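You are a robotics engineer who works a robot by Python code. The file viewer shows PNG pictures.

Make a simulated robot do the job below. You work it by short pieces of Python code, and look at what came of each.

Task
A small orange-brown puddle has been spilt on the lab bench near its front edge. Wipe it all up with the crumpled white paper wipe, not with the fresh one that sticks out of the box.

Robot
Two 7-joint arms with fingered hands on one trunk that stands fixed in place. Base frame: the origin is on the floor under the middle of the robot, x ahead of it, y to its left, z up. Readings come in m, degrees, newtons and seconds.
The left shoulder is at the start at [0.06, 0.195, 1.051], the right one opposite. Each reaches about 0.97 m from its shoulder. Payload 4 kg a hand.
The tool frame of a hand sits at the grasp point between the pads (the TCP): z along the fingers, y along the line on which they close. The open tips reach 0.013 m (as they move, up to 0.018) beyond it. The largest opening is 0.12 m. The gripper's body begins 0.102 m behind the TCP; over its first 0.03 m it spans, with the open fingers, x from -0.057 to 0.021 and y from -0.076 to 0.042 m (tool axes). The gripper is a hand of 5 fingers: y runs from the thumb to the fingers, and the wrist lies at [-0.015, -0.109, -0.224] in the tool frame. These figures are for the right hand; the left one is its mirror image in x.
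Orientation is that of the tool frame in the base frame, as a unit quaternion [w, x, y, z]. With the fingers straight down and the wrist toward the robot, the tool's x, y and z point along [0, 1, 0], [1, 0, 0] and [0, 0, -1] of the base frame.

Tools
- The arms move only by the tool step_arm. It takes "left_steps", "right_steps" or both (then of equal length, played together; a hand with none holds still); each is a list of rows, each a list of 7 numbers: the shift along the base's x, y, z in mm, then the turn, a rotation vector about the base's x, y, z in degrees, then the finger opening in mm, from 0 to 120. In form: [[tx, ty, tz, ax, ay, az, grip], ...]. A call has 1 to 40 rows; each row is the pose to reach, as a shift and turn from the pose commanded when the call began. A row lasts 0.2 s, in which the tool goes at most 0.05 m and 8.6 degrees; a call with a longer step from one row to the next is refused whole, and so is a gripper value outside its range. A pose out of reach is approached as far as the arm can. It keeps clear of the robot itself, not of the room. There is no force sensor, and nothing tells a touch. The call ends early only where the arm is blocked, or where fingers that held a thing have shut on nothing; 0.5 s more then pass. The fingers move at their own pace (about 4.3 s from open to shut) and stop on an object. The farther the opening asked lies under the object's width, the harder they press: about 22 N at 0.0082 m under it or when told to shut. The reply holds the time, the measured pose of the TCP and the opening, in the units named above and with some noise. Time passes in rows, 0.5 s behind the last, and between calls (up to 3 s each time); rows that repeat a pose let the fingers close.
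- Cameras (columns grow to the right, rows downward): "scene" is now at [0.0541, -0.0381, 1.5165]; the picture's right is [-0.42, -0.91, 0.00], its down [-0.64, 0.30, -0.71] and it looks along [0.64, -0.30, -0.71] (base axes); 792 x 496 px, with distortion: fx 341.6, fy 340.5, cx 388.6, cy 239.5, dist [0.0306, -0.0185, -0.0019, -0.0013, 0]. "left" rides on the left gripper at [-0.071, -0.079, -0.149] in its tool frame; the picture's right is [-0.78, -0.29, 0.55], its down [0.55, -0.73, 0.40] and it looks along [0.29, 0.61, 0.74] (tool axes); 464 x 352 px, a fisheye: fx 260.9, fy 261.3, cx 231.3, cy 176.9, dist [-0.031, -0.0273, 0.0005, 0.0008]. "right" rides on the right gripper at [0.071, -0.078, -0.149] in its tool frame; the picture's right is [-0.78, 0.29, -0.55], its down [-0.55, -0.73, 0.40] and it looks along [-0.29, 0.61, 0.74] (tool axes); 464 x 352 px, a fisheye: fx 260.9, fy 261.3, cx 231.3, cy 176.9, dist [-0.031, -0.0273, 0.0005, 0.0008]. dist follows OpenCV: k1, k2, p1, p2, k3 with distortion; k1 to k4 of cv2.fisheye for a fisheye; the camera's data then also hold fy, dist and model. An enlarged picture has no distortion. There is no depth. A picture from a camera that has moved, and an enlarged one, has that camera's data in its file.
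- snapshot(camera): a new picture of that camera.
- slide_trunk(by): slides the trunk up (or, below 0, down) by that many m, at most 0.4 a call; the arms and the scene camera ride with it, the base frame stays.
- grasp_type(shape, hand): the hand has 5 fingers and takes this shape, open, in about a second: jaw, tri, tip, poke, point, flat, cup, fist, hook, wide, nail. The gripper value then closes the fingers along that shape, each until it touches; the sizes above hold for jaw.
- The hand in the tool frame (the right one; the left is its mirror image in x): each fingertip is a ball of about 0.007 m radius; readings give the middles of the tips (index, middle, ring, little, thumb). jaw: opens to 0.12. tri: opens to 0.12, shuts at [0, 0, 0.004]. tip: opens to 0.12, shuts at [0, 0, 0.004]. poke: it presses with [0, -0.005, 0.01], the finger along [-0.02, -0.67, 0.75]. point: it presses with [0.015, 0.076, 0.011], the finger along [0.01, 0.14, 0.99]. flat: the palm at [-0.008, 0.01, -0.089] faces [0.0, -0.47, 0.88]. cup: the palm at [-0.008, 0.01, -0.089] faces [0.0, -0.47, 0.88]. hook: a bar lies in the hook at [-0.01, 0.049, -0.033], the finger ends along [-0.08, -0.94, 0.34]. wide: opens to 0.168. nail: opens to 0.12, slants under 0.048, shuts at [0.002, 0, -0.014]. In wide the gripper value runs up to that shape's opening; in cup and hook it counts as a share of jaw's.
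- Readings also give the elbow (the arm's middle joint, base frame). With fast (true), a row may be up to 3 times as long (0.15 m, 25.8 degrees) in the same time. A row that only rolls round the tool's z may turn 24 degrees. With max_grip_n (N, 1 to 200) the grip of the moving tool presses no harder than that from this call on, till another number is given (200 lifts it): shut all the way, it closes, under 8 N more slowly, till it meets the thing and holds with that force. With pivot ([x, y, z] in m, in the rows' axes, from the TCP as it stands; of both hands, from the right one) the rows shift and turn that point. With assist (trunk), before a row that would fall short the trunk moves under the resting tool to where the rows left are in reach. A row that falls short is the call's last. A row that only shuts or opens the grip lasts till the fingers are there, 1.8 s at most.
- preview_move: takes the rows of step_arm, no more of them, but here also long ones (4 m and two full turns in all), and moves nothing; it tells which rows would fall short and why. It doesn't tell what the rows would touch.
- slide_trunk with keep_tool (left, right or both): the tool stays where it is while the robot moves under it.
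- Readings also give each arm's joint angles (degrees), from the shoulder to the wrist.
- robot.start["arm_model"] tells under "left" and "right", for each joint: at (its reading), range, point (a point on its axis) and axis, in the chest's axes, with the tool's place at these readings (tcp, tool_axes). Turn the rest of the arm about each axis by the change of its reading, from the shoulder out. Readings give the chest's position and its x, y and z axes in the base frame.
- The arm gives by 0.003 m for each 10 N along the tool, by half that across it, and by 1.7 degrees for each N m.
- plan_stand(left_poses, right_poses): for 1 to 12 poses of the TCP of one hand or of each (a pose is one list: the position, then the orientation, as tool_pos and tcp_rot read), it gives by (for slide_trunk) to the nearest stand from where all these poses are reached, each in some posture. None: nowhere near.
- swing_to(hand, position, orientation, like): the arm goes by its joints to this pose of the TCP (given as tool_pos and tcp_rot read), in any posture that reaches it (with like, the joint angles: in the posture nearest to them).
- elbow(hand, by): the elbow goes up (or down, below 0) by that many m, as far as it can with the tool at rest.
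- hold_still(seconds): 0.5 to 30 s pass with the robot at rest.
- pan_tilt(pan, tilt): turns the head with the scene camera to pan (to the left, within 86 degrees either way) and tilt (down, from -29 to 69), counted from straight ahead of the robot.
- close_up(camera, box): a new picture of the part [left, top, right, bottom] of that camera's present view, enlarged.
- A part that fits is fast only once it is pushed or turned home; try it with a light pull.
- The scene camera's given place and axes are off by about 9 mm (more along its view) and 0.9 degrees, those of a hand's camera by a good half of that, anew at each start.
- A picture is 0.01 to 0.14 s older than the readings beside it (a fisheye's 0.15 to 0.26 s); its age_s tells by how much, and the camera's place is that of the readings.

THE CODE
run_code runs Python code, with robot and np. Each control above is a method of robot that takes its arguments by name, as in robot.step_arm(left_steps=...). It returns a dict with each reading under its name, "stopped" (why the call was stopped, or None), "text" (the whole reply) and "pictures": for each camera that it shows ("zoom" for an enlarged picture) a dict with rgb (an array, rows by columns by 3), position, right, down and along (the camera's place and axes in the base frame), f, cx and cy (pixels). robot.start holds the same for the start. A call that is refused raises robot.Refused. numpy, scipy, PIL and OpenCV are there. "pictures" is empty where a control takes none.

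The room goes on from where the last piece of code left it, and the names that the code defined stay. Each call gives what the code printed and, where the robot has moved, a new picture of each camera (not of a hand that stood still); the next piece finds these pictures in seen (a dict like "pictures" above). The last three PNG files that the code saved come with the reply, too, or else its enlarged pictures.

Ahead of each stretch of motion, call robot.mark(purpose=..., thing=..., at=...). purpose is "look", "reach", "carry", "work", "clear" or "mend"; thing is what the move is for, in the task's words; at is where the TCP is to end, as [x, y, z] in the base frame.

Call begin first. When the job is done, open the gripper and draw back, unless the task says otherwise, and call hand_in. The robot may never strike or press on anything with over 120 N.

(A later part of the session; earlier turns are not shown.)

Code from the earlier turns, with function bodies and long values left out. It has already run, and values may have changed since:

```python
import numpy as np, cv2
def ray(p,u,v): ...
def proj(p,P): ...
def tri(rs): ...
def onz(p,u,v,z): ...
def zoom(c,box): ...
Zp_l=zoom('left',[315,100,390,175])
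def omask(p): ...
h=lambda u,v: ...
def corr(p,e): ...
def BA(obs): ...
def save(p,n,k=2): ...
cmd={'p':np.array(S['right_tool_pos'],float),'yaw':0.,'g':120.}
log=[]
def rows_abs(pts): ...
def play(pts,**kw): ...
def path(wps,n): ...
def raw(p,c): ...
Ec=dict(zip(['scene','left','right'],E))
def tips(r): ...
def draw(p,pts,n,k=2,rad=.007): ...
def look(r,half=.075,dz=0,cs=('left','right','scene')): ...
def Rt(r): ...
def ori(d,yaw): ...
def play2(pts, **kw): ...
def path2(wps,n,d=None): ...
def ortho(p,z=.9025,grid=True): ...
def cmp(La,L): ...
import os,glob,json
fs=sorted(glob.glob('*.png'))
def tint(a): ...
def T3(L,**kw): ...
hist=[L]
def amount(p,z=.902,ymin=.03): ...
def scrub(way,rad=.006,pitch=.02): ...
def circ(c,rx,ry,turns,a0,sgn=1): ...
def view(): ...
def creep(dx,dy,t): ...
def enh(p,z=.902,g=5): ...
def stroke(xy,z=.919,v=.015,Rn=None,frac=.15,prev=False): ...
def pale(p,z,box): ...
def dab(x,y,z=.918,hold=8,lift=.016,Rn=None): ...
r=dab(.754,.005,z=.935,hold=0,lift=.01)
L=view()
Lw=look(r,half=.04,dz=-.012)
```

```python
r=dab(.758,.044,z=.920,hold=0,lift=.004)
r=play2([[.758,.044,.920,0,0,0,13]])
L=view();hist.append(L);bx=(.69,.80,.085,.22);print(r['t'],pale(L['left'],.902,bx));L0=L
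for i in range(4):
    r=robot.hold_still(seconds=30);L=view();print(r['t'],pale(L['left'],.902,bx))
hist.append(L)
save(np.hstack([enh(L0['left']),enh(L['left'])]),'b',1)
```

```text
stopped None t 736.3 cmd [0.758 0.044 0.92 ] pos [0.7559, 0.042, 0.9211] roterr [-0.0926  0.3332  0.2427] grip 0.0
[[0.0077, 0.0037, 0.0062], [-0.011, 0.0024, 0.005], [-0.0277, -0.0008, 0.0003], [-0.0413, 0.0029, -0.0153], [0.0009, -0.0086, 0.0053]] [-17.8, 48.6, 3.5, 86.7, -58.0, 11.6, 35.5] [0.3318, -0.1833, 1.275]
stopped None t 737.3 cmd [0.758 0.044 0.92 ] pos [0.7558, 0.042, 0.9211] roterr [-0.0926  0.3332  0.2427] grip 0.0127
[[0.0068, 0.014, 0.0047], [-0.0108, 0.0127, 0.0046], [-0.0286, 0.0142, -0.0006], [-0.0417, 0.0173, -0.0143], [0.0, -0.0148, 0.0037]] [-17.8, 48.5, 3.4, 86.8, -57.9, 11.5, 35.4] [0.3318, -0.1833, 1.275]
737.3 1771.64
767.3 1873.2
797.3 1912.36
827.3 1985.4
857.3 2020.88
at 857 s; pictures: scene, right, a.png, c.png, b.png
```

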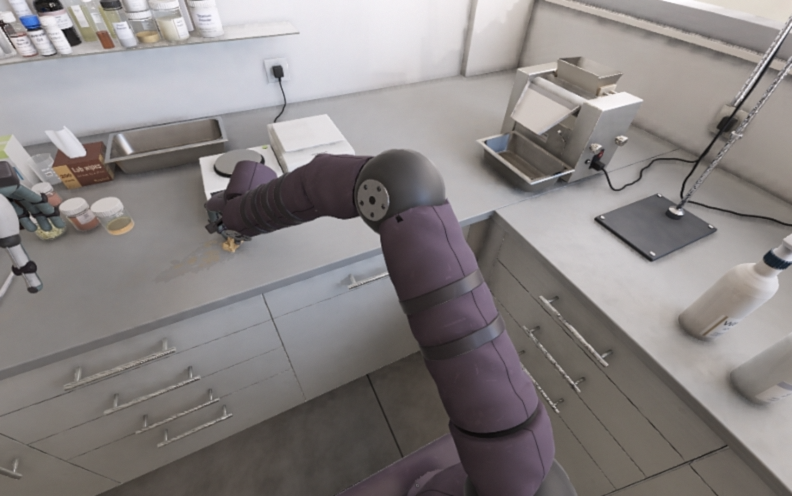

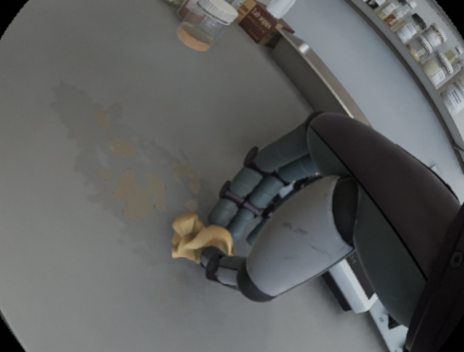

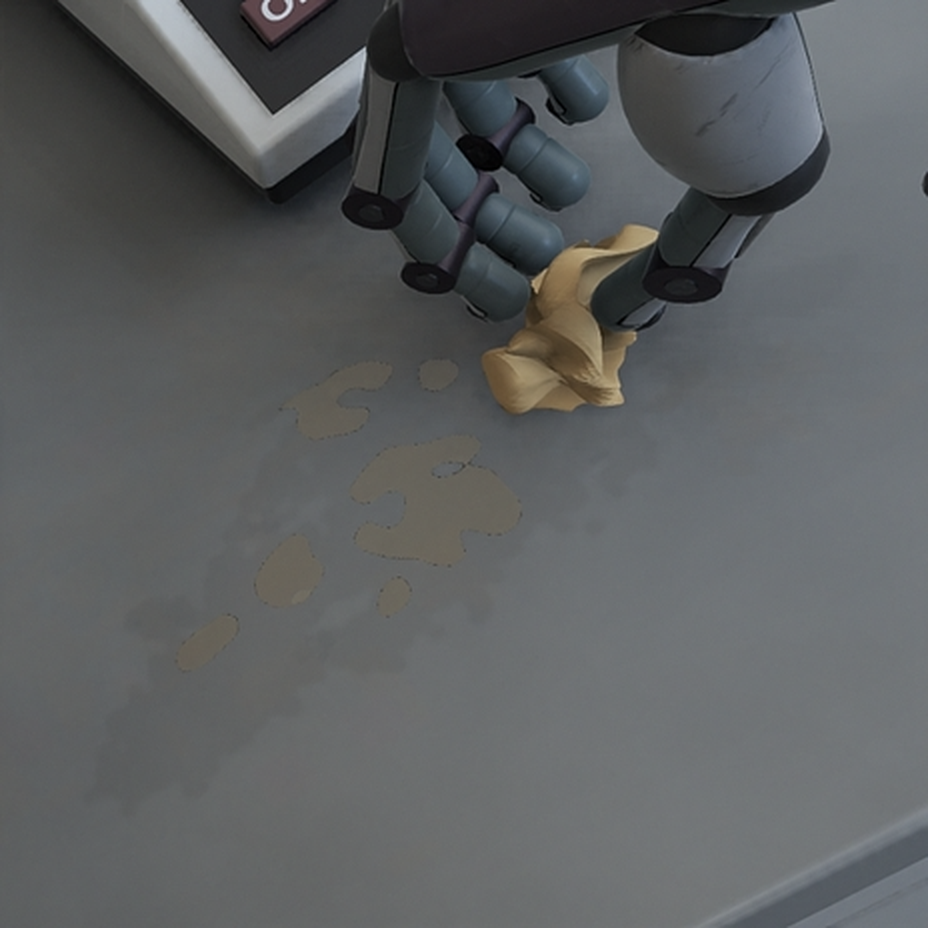

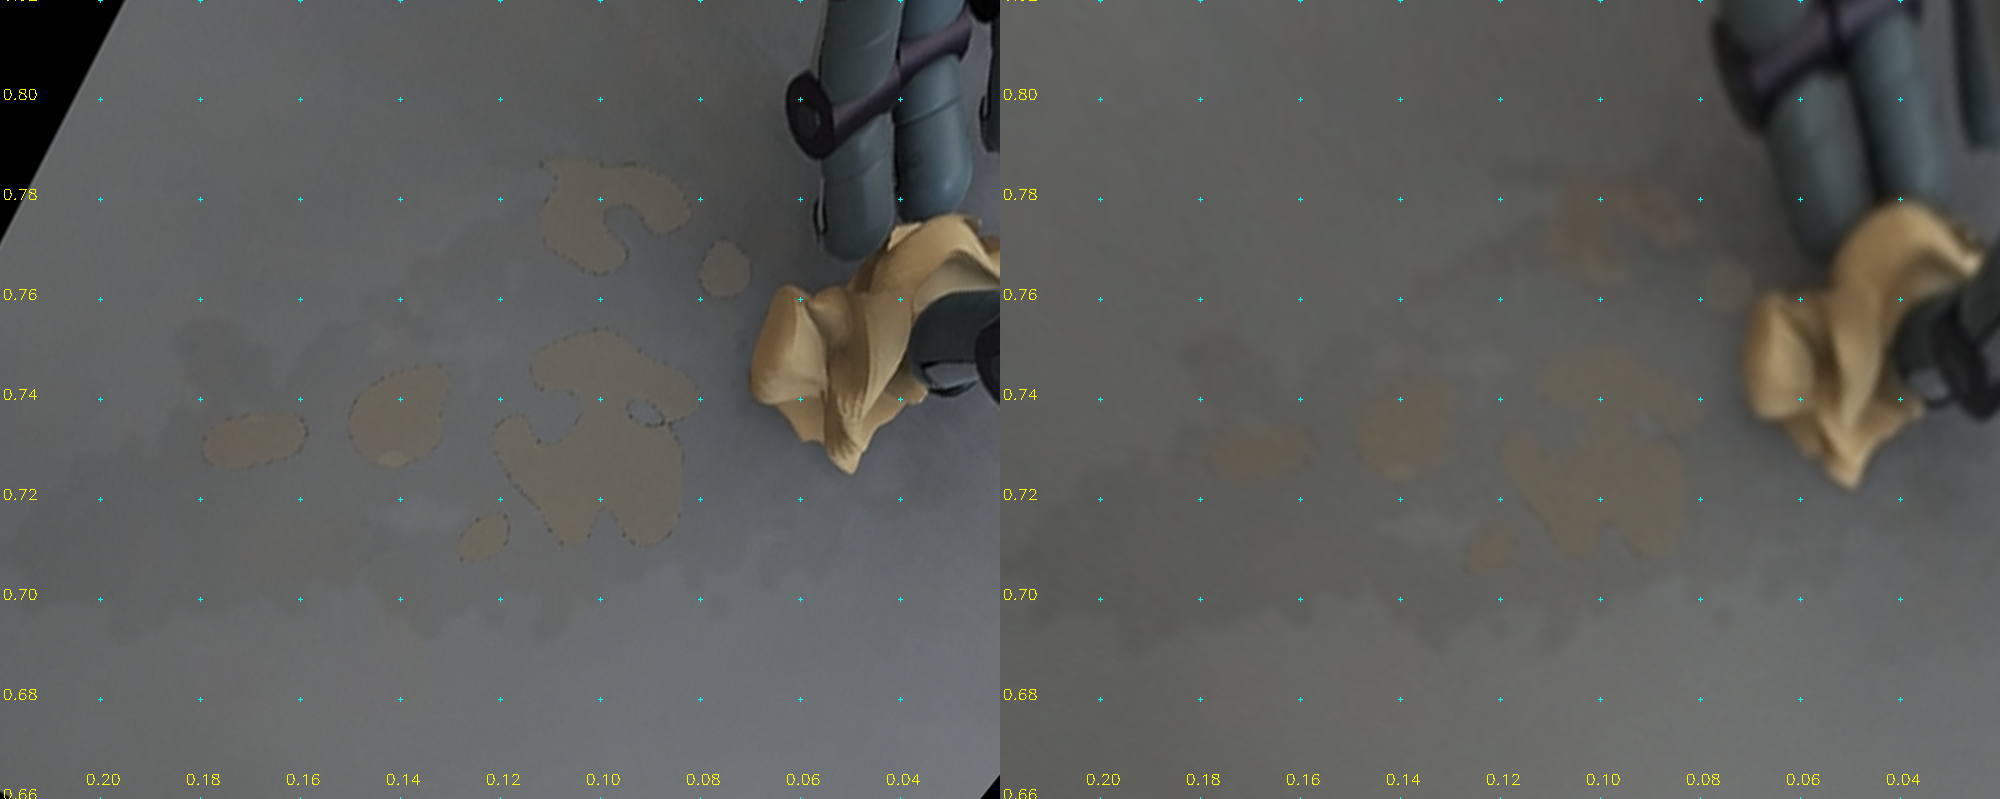

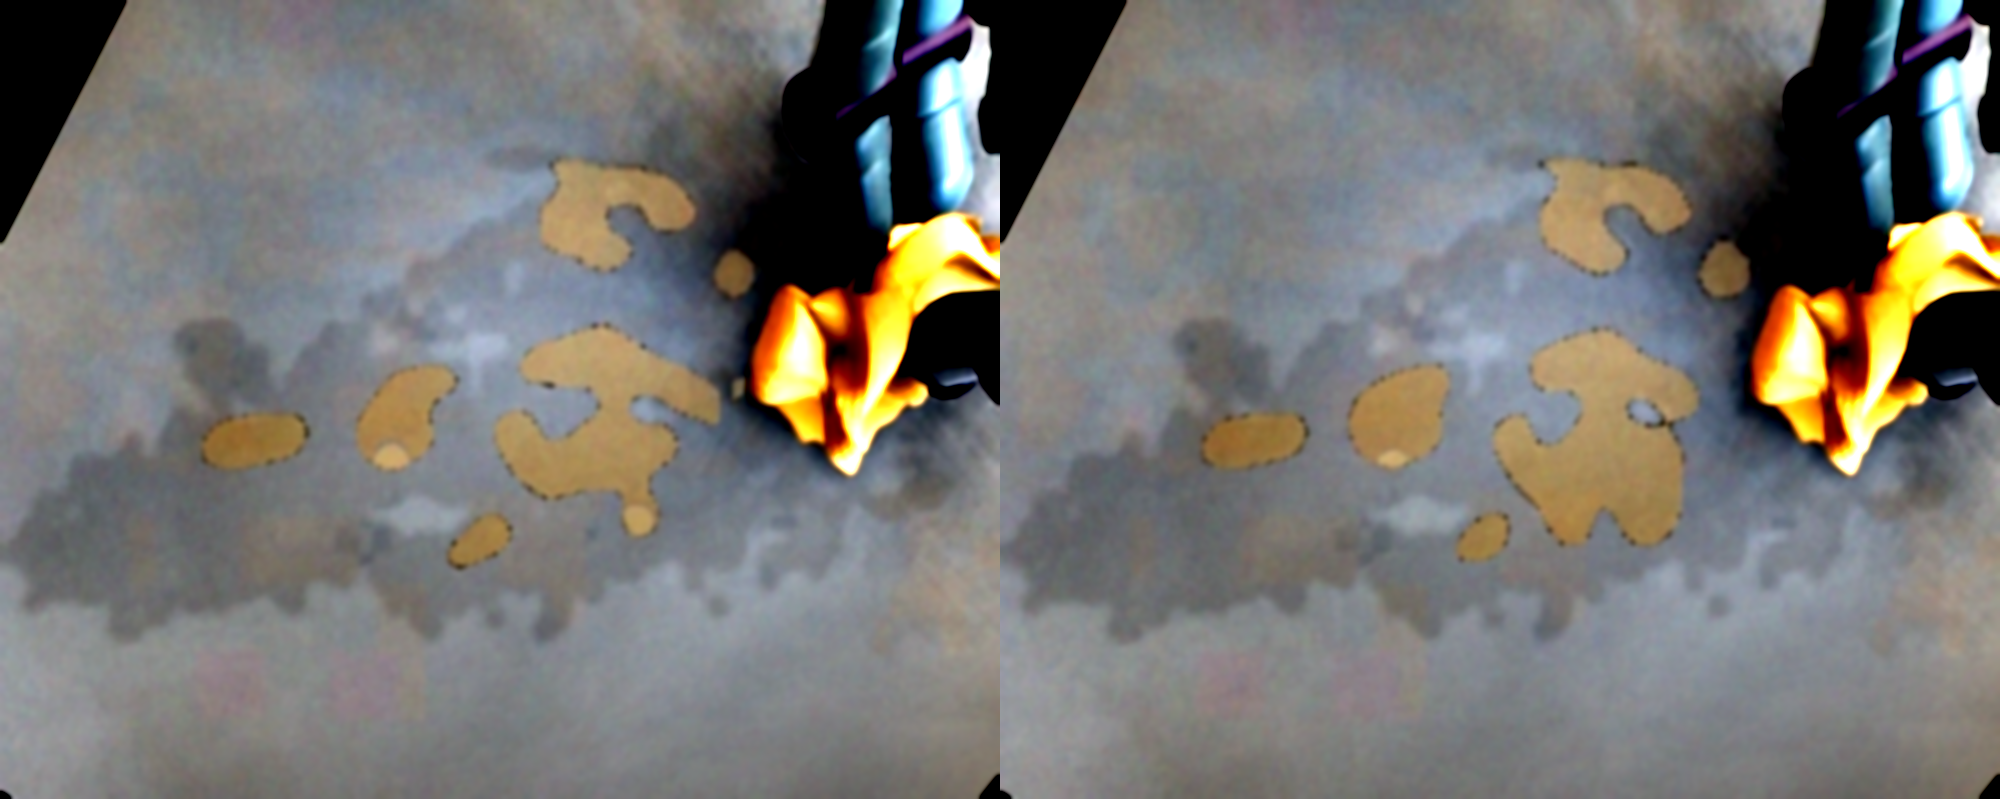

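```python
print(cmd)
view()
```

```text
{'p': array([0.758, 0.044, 0.92 ]), 'yaw': np.float64(10.0), 'g': 13, 'R': Rotation.from_matrix(array([[-0.4986,  0.8555,  0.1397],
                            [ 0.8666,  0.4957,  0.0576],
                            [-0.02  ,  0.1498, -0.9885]]))}
at 857 s; pictures: a.png, b.png, c.png
```

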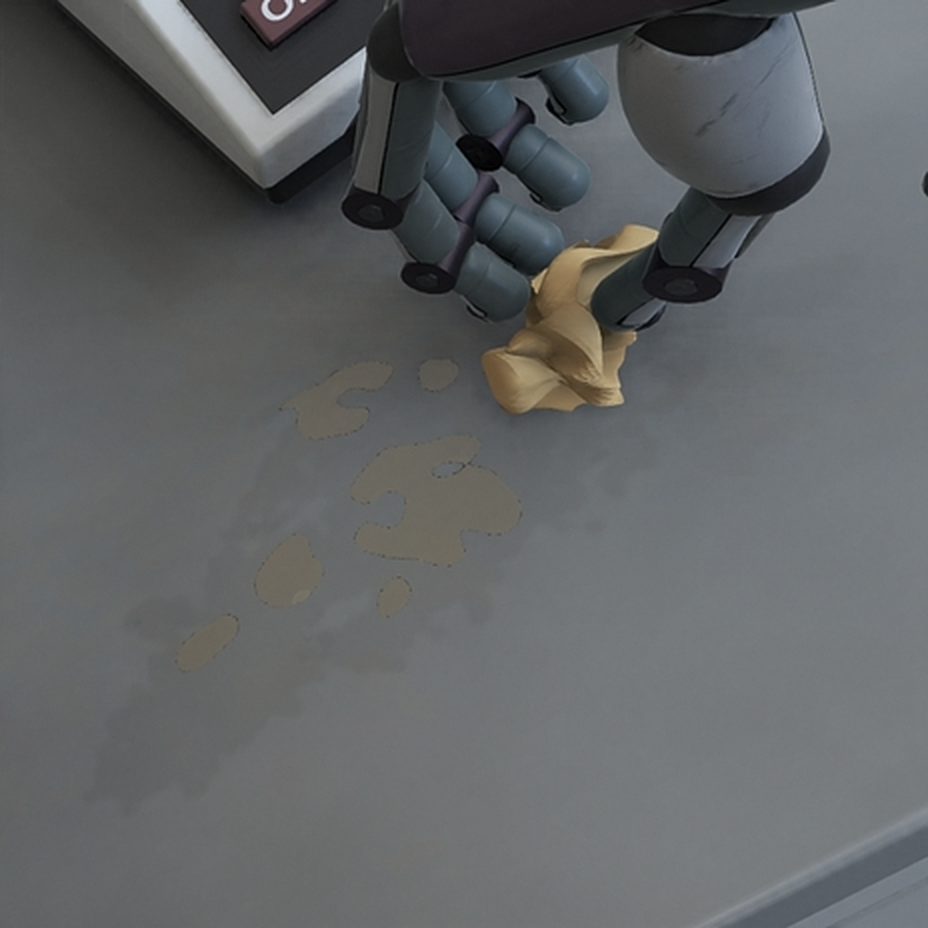

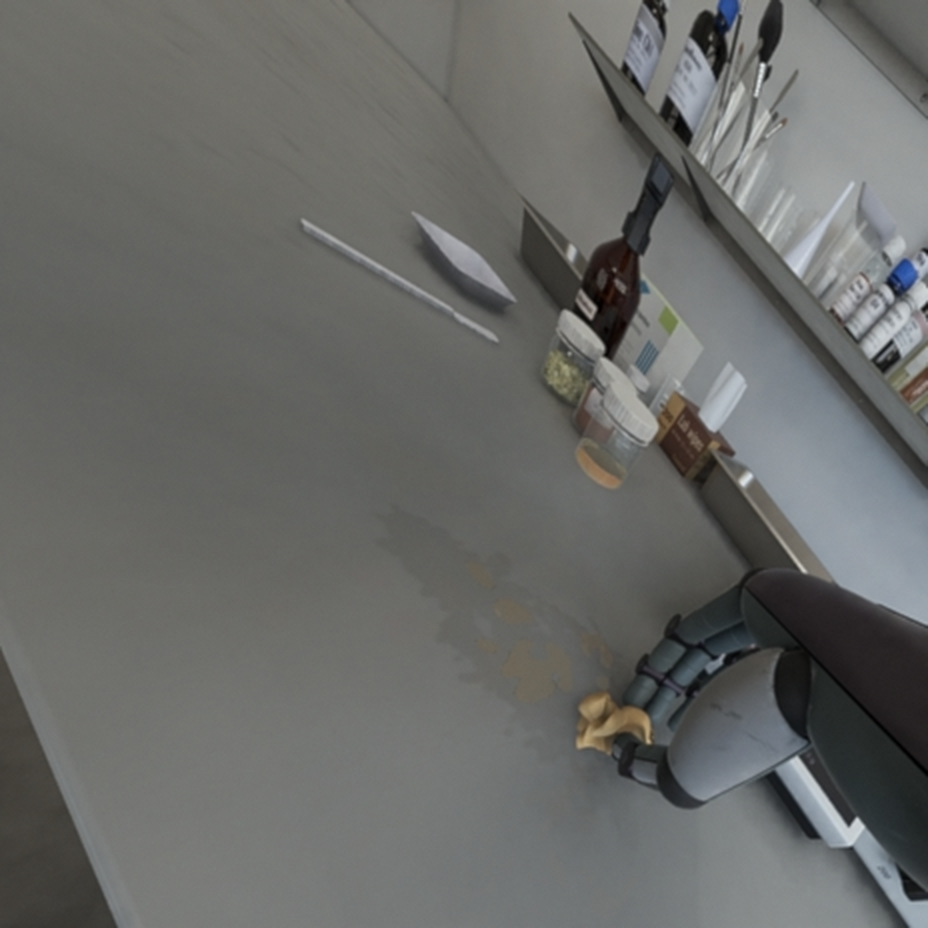

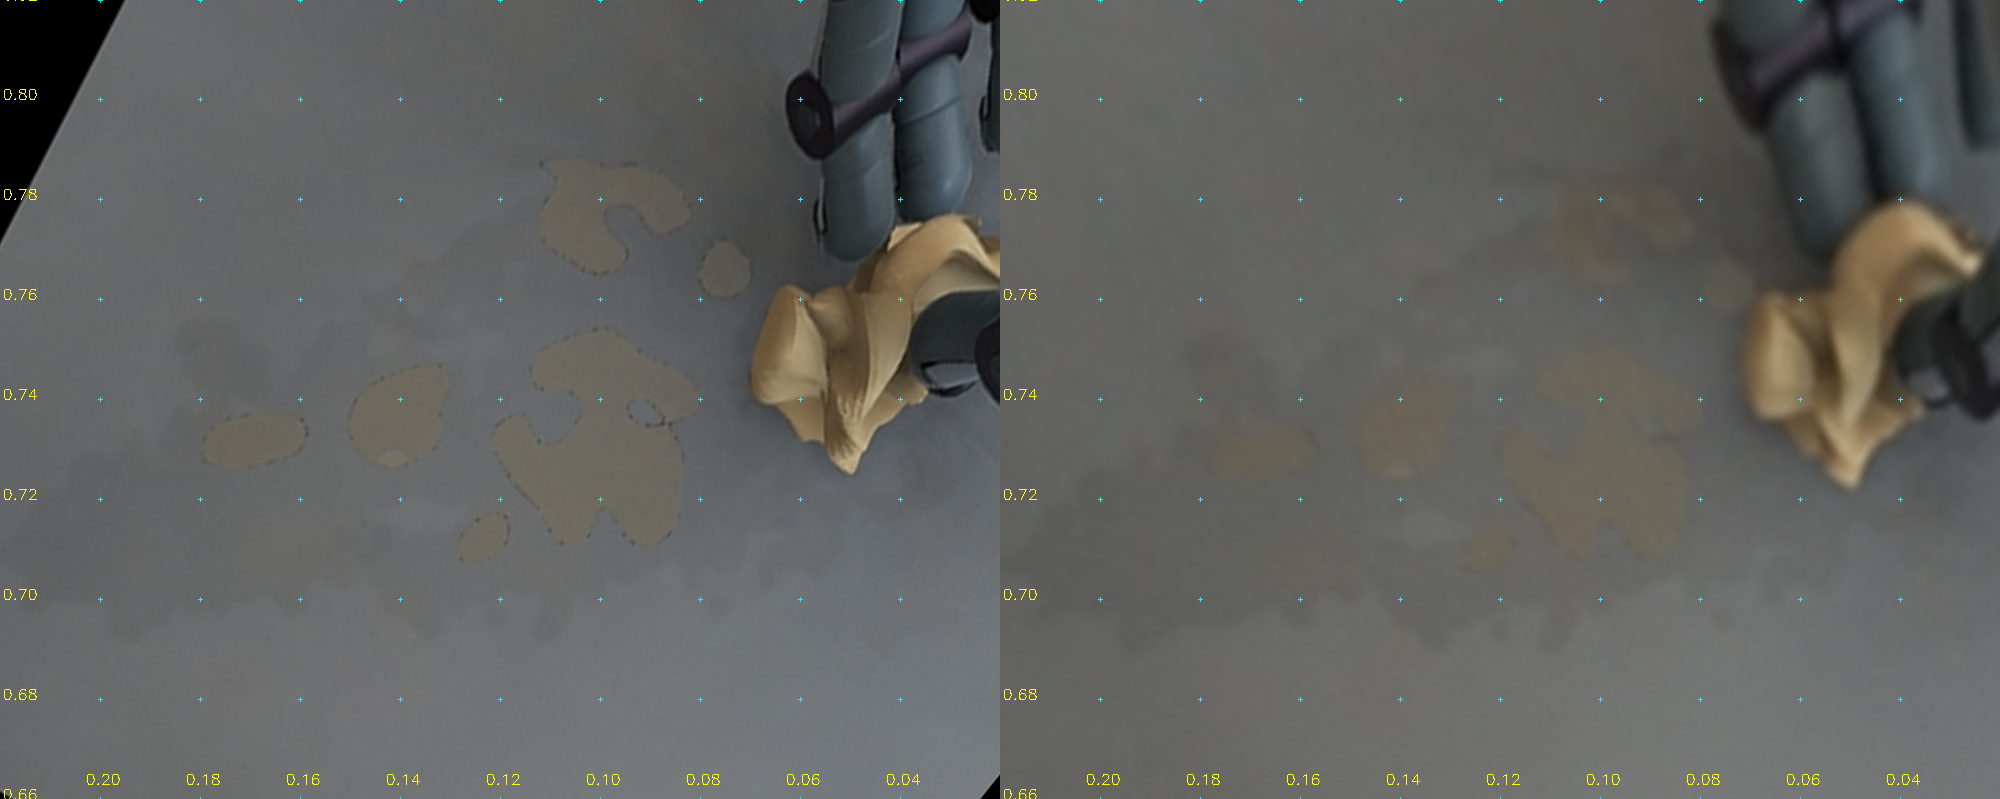

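```python
r=stroke([(0.752,0.062,.9185),(0.742,0.098,.9185)],v=.006)
L=view()
```

```text
stopped None t 862.6 cmd [0.7494 0.0708 0.9185] pos [0.7491, 0.0697, 0.9198] roterr [-0.1376  0.236   0.0798] grip 0.0127
[[0.0068, 0.014, 0.0047], [-0.0108, 0.0127, 0.0046], [-0.0286, 0.0142, -0.0006], [-0.0417, 0.0173, -0.0143], [0.0, -0.0148, 0.0037]] [-22.6, 49.5, -0.2, 86.9, -58.5, 10.6, 39.7] [0.3289, -0.1569, 1.2775]
stopped None t 867.6 cmd [0.742  0.098  0.9185] pos [0.7412, 0.0964, 0.918] roterr [-0.0858  0.3282  0.1858] grip 0.0127
[[0.0068, 0.014, 0.0047], [-0.0108, 0.0127, 0.0046], [-0.0286, 0.0142, -0.0006], [-0.0417, 0.0173, -0.0143], [0.0, -0.0148, 0.0037]] [-27.2, 51.0, -3.7, 86.5, -58.2, 9.9, 43.0] [0.3249, -0.1321, 1.277]
at 868 s; pictures: scene, right, a.png, b.png, c.png
```

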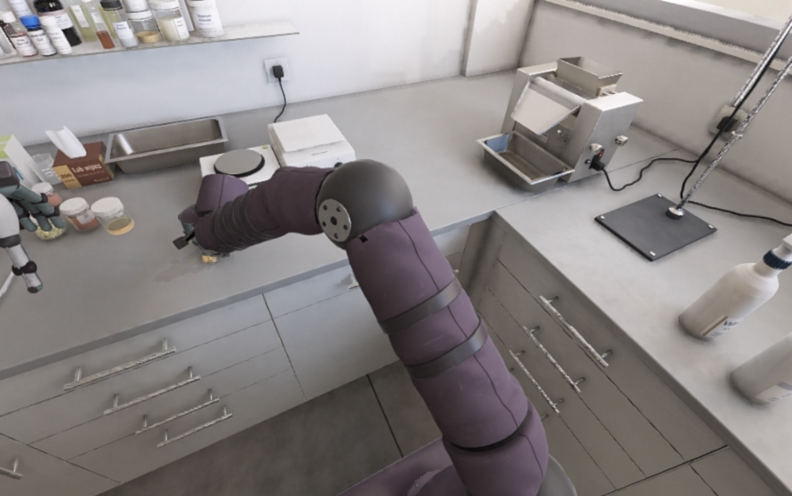

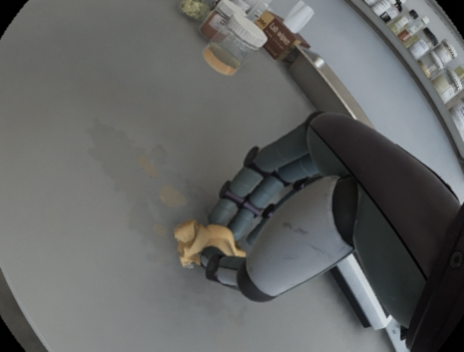

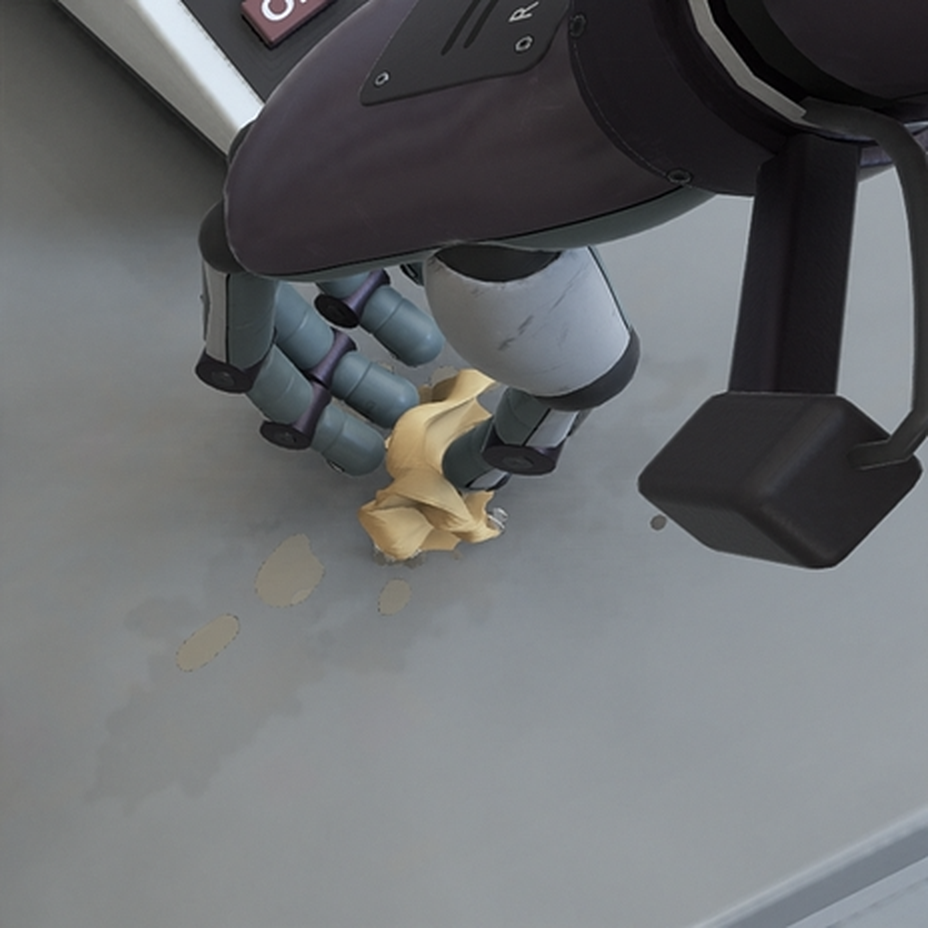

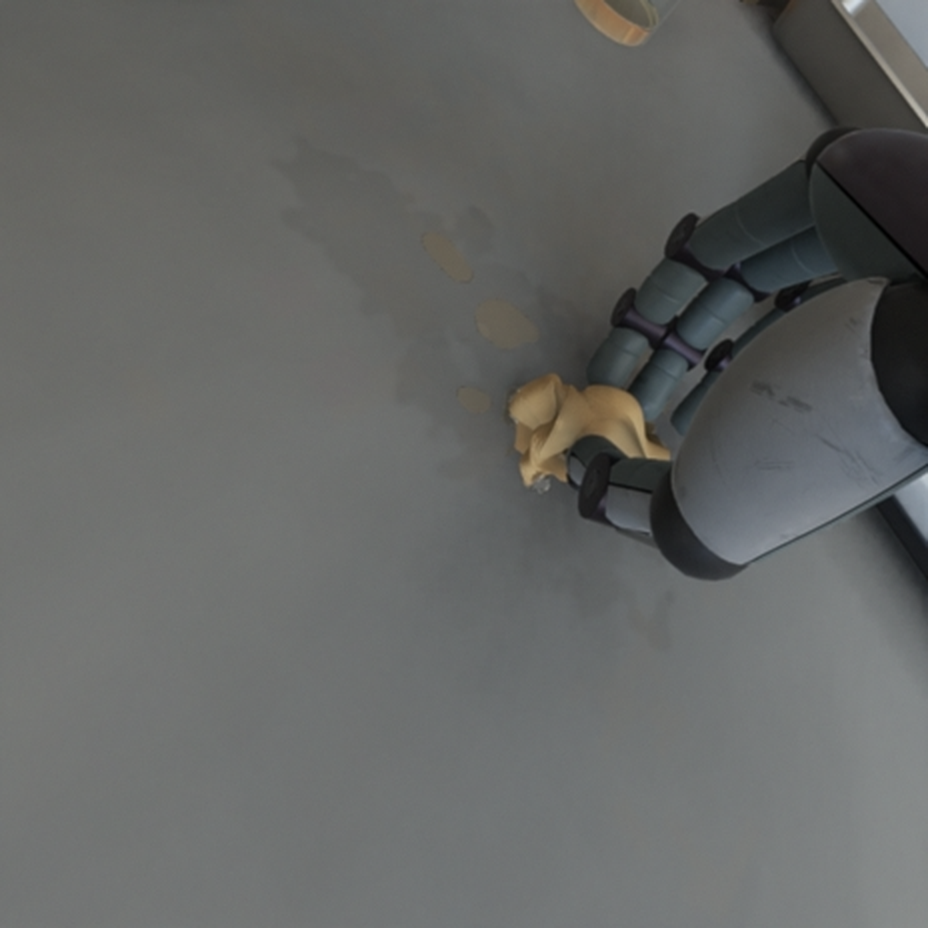

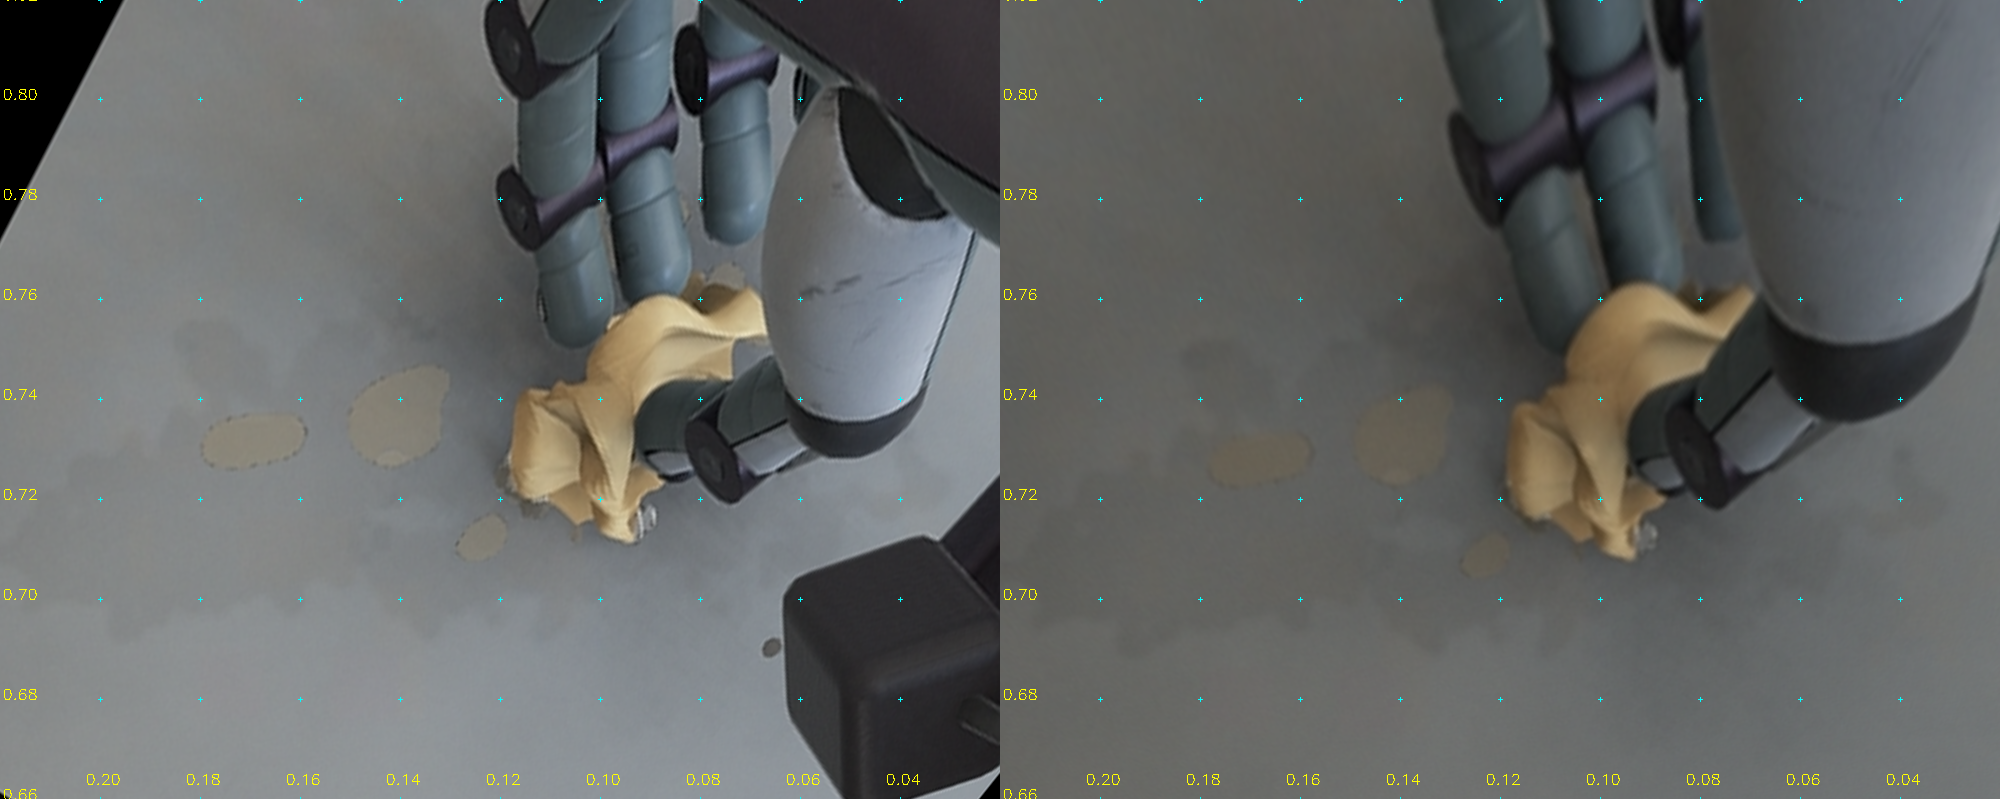

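```python
r=stroke([(0.732,0.108),(0.733,0.122),(0.748,0.138),(0.746,0.170)],z=.9185,v=.005)
L=view()
```

```text
stopped None t 873.5 cmd [0.7329 0.1209 0.9185] pos [0.7322, 0.1196, 0.9186] roterr [-0.0858  0.3282  0.1858] grip 0.0127
[[0.0068, 0.014, 0.0047], [-0.0108, 0.0127, 0.0046], [-0.0286, 0.0142, -0.0006], [-0.0417, 0.0173, -0.0143], [0.0, -0.0148, 0.0037]] [-31.5, 52.0, -6.9, 86.4, -57.4, 9.4, 45.8] [0.319, -0.1132, 1.2827]
stopped None t 879.5 cmd [0.748  0.1424 0.9185] pos [0.7469, 0.1415, 0.9189] roterr [-0.0858  0.3282  0.1858] grip 0.0127
[[0.0068, 0.014, 0.0047], [-0.0108, 0.0127, 0.0046], [-0.0286, 0.0142, -0.0006], [-0.0417, 0.0173, -0.0143], [0.0, -0.0148, 0.0037]] [-28.8, 55.6, -0.9, 79.4, -57.3, 14.6, 43.2] [0.3325, -0.1115, 1.2598]
stopped None t 885.4 cmd [0.746  0.17   0.9185] pos [0.7461, 0.1696, 0.9185] roterr [-0.0858  0.3282  0.1858] grip 0.0127
[[0.0068, 0.014, 0.0047], [-0.0108, 0.0127, 0.0046], [-0.0286, 0.0142, -0.0006], [-0.0417, 0.0173, -0.0143], [0.0, -0.0148, 0.0037]] [-30.3, 58.2, 0.0, 76.0, -57.7, 16.7, 44.5] [0.3341, -0.0943, 1.253]
at 885 s; pictures: scene, right, a.png, b.png, c.png
```

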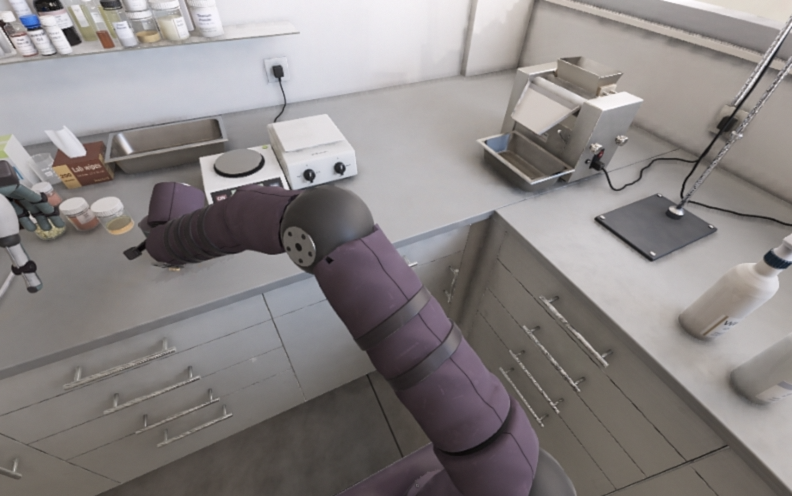

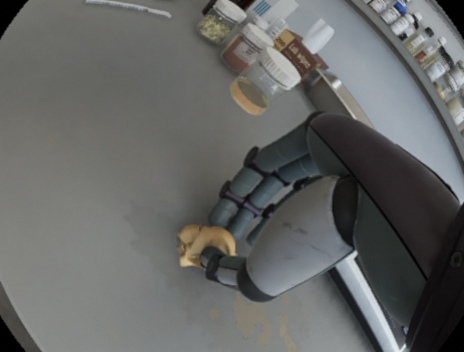

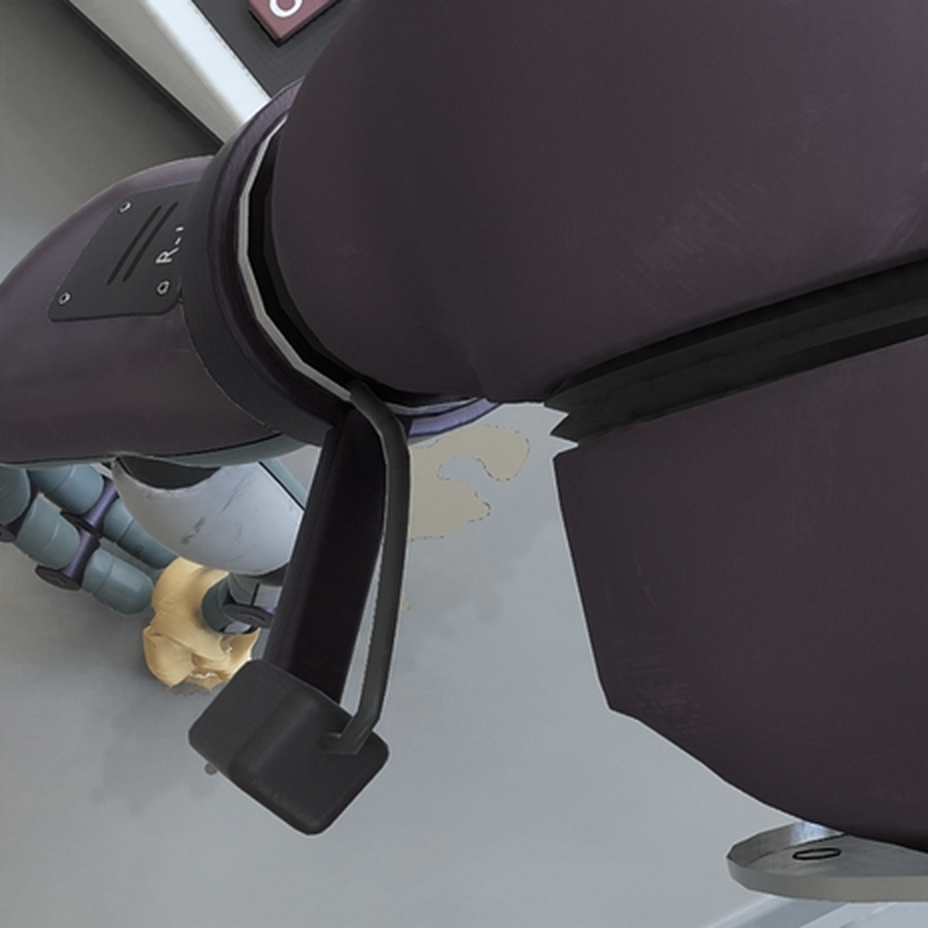

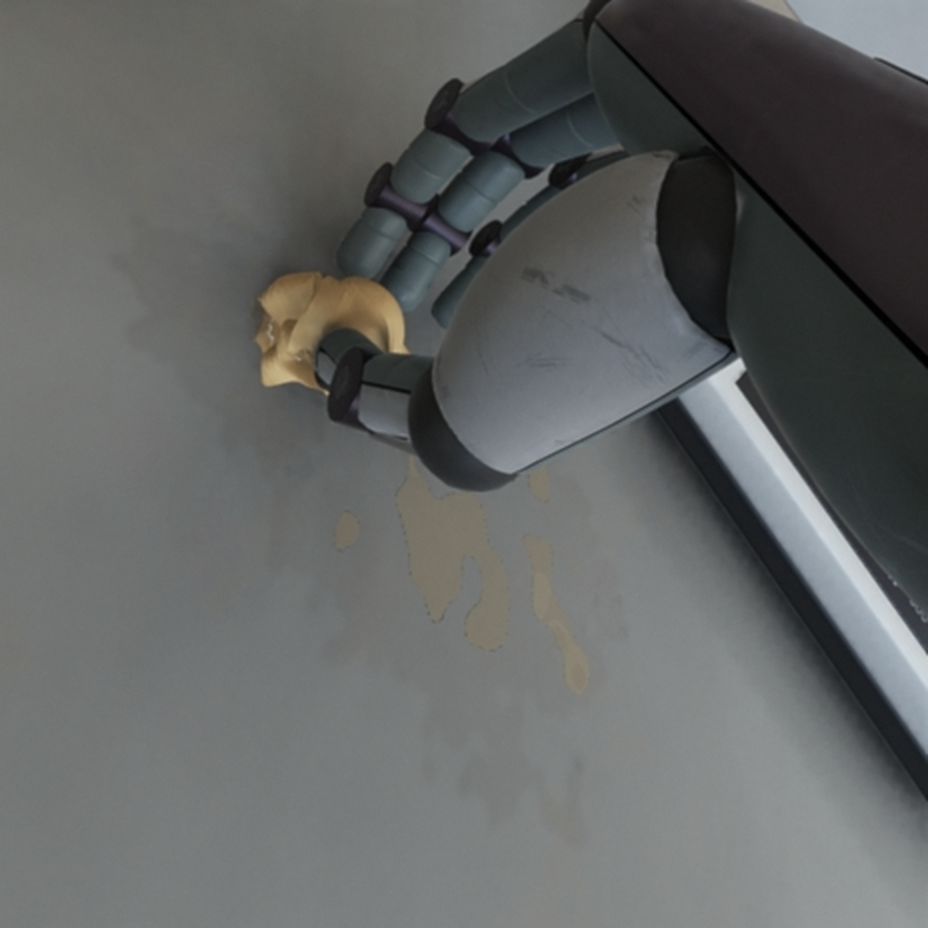

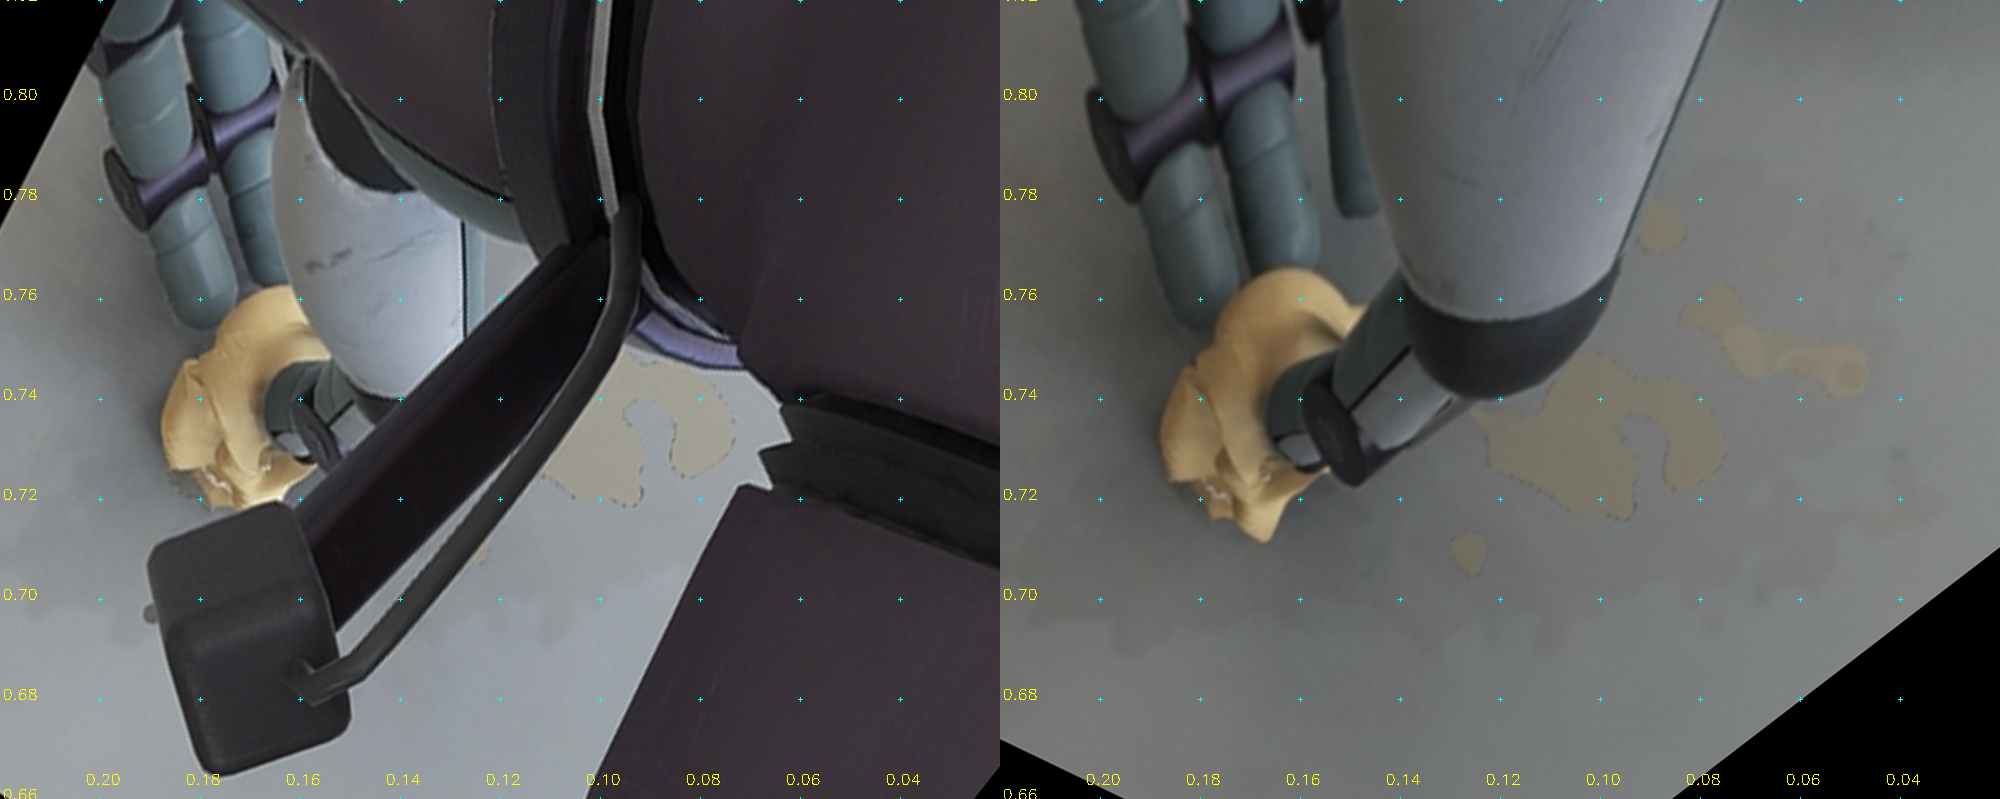

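```python
ims=[]
try:
    ims.append(ortho(corr(Zp_l,Ec['left']),.902))
except Exception as e: print(e)
for hh in hist: ims.append(ortho(hh['left'],.902))
ims=[cv2.putText(cv2.resize(a,(500,400),interpolation=cv2.INTER_AREA),str(i-1),(200,30),0,1,(255,0,0),2) for i,a in enumerate(ims)]
while len(ims)%4: ims.append(ims[0]*0)
M=[np.hstack(ims[i:i+4]) for i in range(0,len(ims),4)]
save(np.vstack(M[:3]),'a',1);save(np.vstack(M[3:]),'b',1)
print(sorted(glob.glob('*'))[:50], fs[:5], len(fs))
print([(round(r['t']),np.round(r['right_tool_pos'],3).tolist(),r['right_grip_width']) for r in log])
```

```text
['a.png', 'b.png', 'c.png', 'now.json', 'pics', 'printed.txt'] ['a.png', 'b.png', 'c.png'] 3
[(3, [0.744, -0.198, 0.99], 0.1199), (8, [0.745, -0.204, 0.926], 0.006), (13, [0.739, 0.033, 0.957], 0.0), (16, [0.757, 0.078, 0.922], 0.0), (24, [0.754, 0.056, 0.92], 0.0), (28, [0.751, 0.087, 0.918], 0.0), (63, [0.755, 0.134, 0.918], 0.0), (68, [0.731, 0.064, 0.919], 0.0), (72, [0.781, 0.06, 0.919], 0.0), (75, [0.735, 0.112, 0.932], 0.0), (78, [0.734, 0.112, 0.936], 0.0342), (81, [0.761, 0.128, 0.926], 0.1002), (82, [0.749, 0.122, 0.938], 0.1002), (87, [0.714, 0.114, 0.938], 0.0063), (94, [0.726, 0.049, 0.92], 0.0023), (101, [0.785, 0.09, 0.92], 0.0022), (108, [0.724, 0.128, 0.919], 0.0022), (115, [0.755, 0.037, 0.921], 0.0022), (121, [0.727, 0.097, 0.918], 0.0022), (128, [0.743, 0.124, 0.919], 0.0022), (134, [0.787, 0.059, 0.918], 0.0022), (141, [0.742, 0.025, 0.919], 0.0022), (148, [0.732, 0.109, 0.917], 0.0022), (154, [0.741, 0.186, 0.919], 0.0022), (161, [0.782, 0.11, 0.916], 0.0022), (168, [0.775, 0.023, 0.918], 0.0022), (175, [0.769, 0.084, 0.916], 0.0022), (182, [0.738, 0.151, 0.917], 0.0022), (189, [0.738, 0.122, 0.917], 0.0022), (196, [0.739, 0.02, 0.916], 0.0022), (204, [0.726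, 0.09, 0.917], 0.0022), (212, [0.714, 0.166, 0.916], 0.0022), (220, [0.716, 0.18, 0.917], 0.0022), (228, [0.785, 0.073, 0.917], 0.0022), (236, [0.749, 0.014, 0.915], 0.0022), (239, [0.721, 0.177, 0.918], 0.0022), (251, [0.735, 0.106, 0.918], 0.0022), (260, [0.734, 0.124, 0.918], 0.0022), (262, [0.724, 0.186, 0.917], 0.0022), (270, [0.723, 0.198, 0.918], 0.0022), (273, [0.776, 0.101, 0.918], 0.0022), (281, [0.777, 0.088, 0.918], 0.0022), (283, [0.769, 0.076, 0.918], 0.0022), (295, [0.744, 0.152, 0.919], 0.0022), (301, [0.715, 0.166, 0.92], 0.0022), (308, [0.721, 0.088, 0.92], 0.0022), (314, [0.733, 0.009, 0.918], 0.002), (317, [0.722, 0.076, 0.918], 0.002), (327, [0.727, 0.11, 0.918], 0.002), (342, [0.718, 0.166, 0.917], 0.002), (356, [0.718, 0.188, 0.917], 0.0022), (370, [0.742, 0.158, 0.918], 0.0022), (382, [0.775, 0.116, 0.918], 0.0022), (395, [0.787, 0.089, 0.916], 0.0022), (405, [0.754, 0.051, 0.916], 0.0022), (413, [0.758, 0.076, 0.918], 0.0022), (415, [0.722, 0.068, 0.918], 0.0022), (422, [0.722, 0.088, 0.917], 0.0022), (429, [0.722, 0.113, 0.917], 0.0022), (436, [0.725, 0.135, 0.917], 0.0022), (438, [0.716, 0.161, 0.918], 0.0022), (446, [0.714, 0.181, 0.918], 0.0022), (454, [0.712, 0.2, 0.918], 0.0022), (457, [0.742, 0.143, 0.916], 0.0022), (463, [0.745, 0.162, 0.917], 0.0022), (469, [0.748, 0.18, 0.917], 0.0022), (472, [0.772, 0.118, 0.917], 0.0022), (475, [0.716, 0.195, 0.916], 0.0022), (475, [0.715, 0.195, 0.915], 0.0022), (476, [0.715, 0.195, 0.914], 0.0022), (482, [0.722, 0.121, 0.913], 0.0022), (489, [0.725, 0.051, 0.913], 0.0022), (496, [0.781, 0.072, 0.914], 0.0022), (503, [0.765, 0.127, 0.913], 0.0022), (511, [0.73, 0.177, 0.913], 0.0021), (518, [0.724, 0.139, 0.914], 0.0023), (525, [0.751, 0.085, 0.916], 0.0023), (532, [0.747, 0.023, 0.914], 0.0023), (534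, [0.746, 0.026, 0.918], 0.0146), (542, [0.726, 0.059, 0.919], 0.0137), (550, [0.718, 0.099, 0.918], 0.0137), (558, [0.716, 0.133, 0.918], 0.0137), (565, [0.719, 0.167, 0.917], 0.0137), (572, [0.739, 0.153, 0.919], 0.0137), (579, [0.761, 0.129, 0.918], 0.0137), (585, [0.774, 0.099, 0.919], 0.0137), (647, [0.773, 0.102, 0.918], 0.0035), (649, [0.774, 0.103, 0.931], 0.0014), (653, [0.761, 0.113, 0.917], 0.0), (654, [0.763, 0.113, 0.936], 0.0), (657, [0.717, 0.204, 0.919], 0.0), (665, [0.735, 0.166, 0.919], 0.0), (672, [0.744, 0.122, 0.918], 0.0), (680, [0.715, 0.119, 0.919], 0.0), (688, [0.732, 0.082, 0.918], 0.0), (695, [0.761, 0.08, 0.919], 0.0), (703, [0.756, 0.037, 0.918], 0.0), (710, [0.752, -0.002, 0.933], 0.0), (712, [0.757, 0.04, 0.92], 0.0), (734, [0.753, 0.004, 0.936], 0.0), (736, [0.756, 0.042, 0.921], 0.0), (737, [0.756, 0.042, 0.921], 0.0127), (863, [0.749, 0.07, 0.92], 0.0127), (868, [0.741, 0.096, 0.918], 0.0127), (874, [0.732, 0.12, 0.919], 0.0127), (880, [0.747, 0.142, 0.919], 0.0127), (885, [0.746, 0.17, 0.918], 0.0127)]
at 885 s; pictures: a.png, b.png
```

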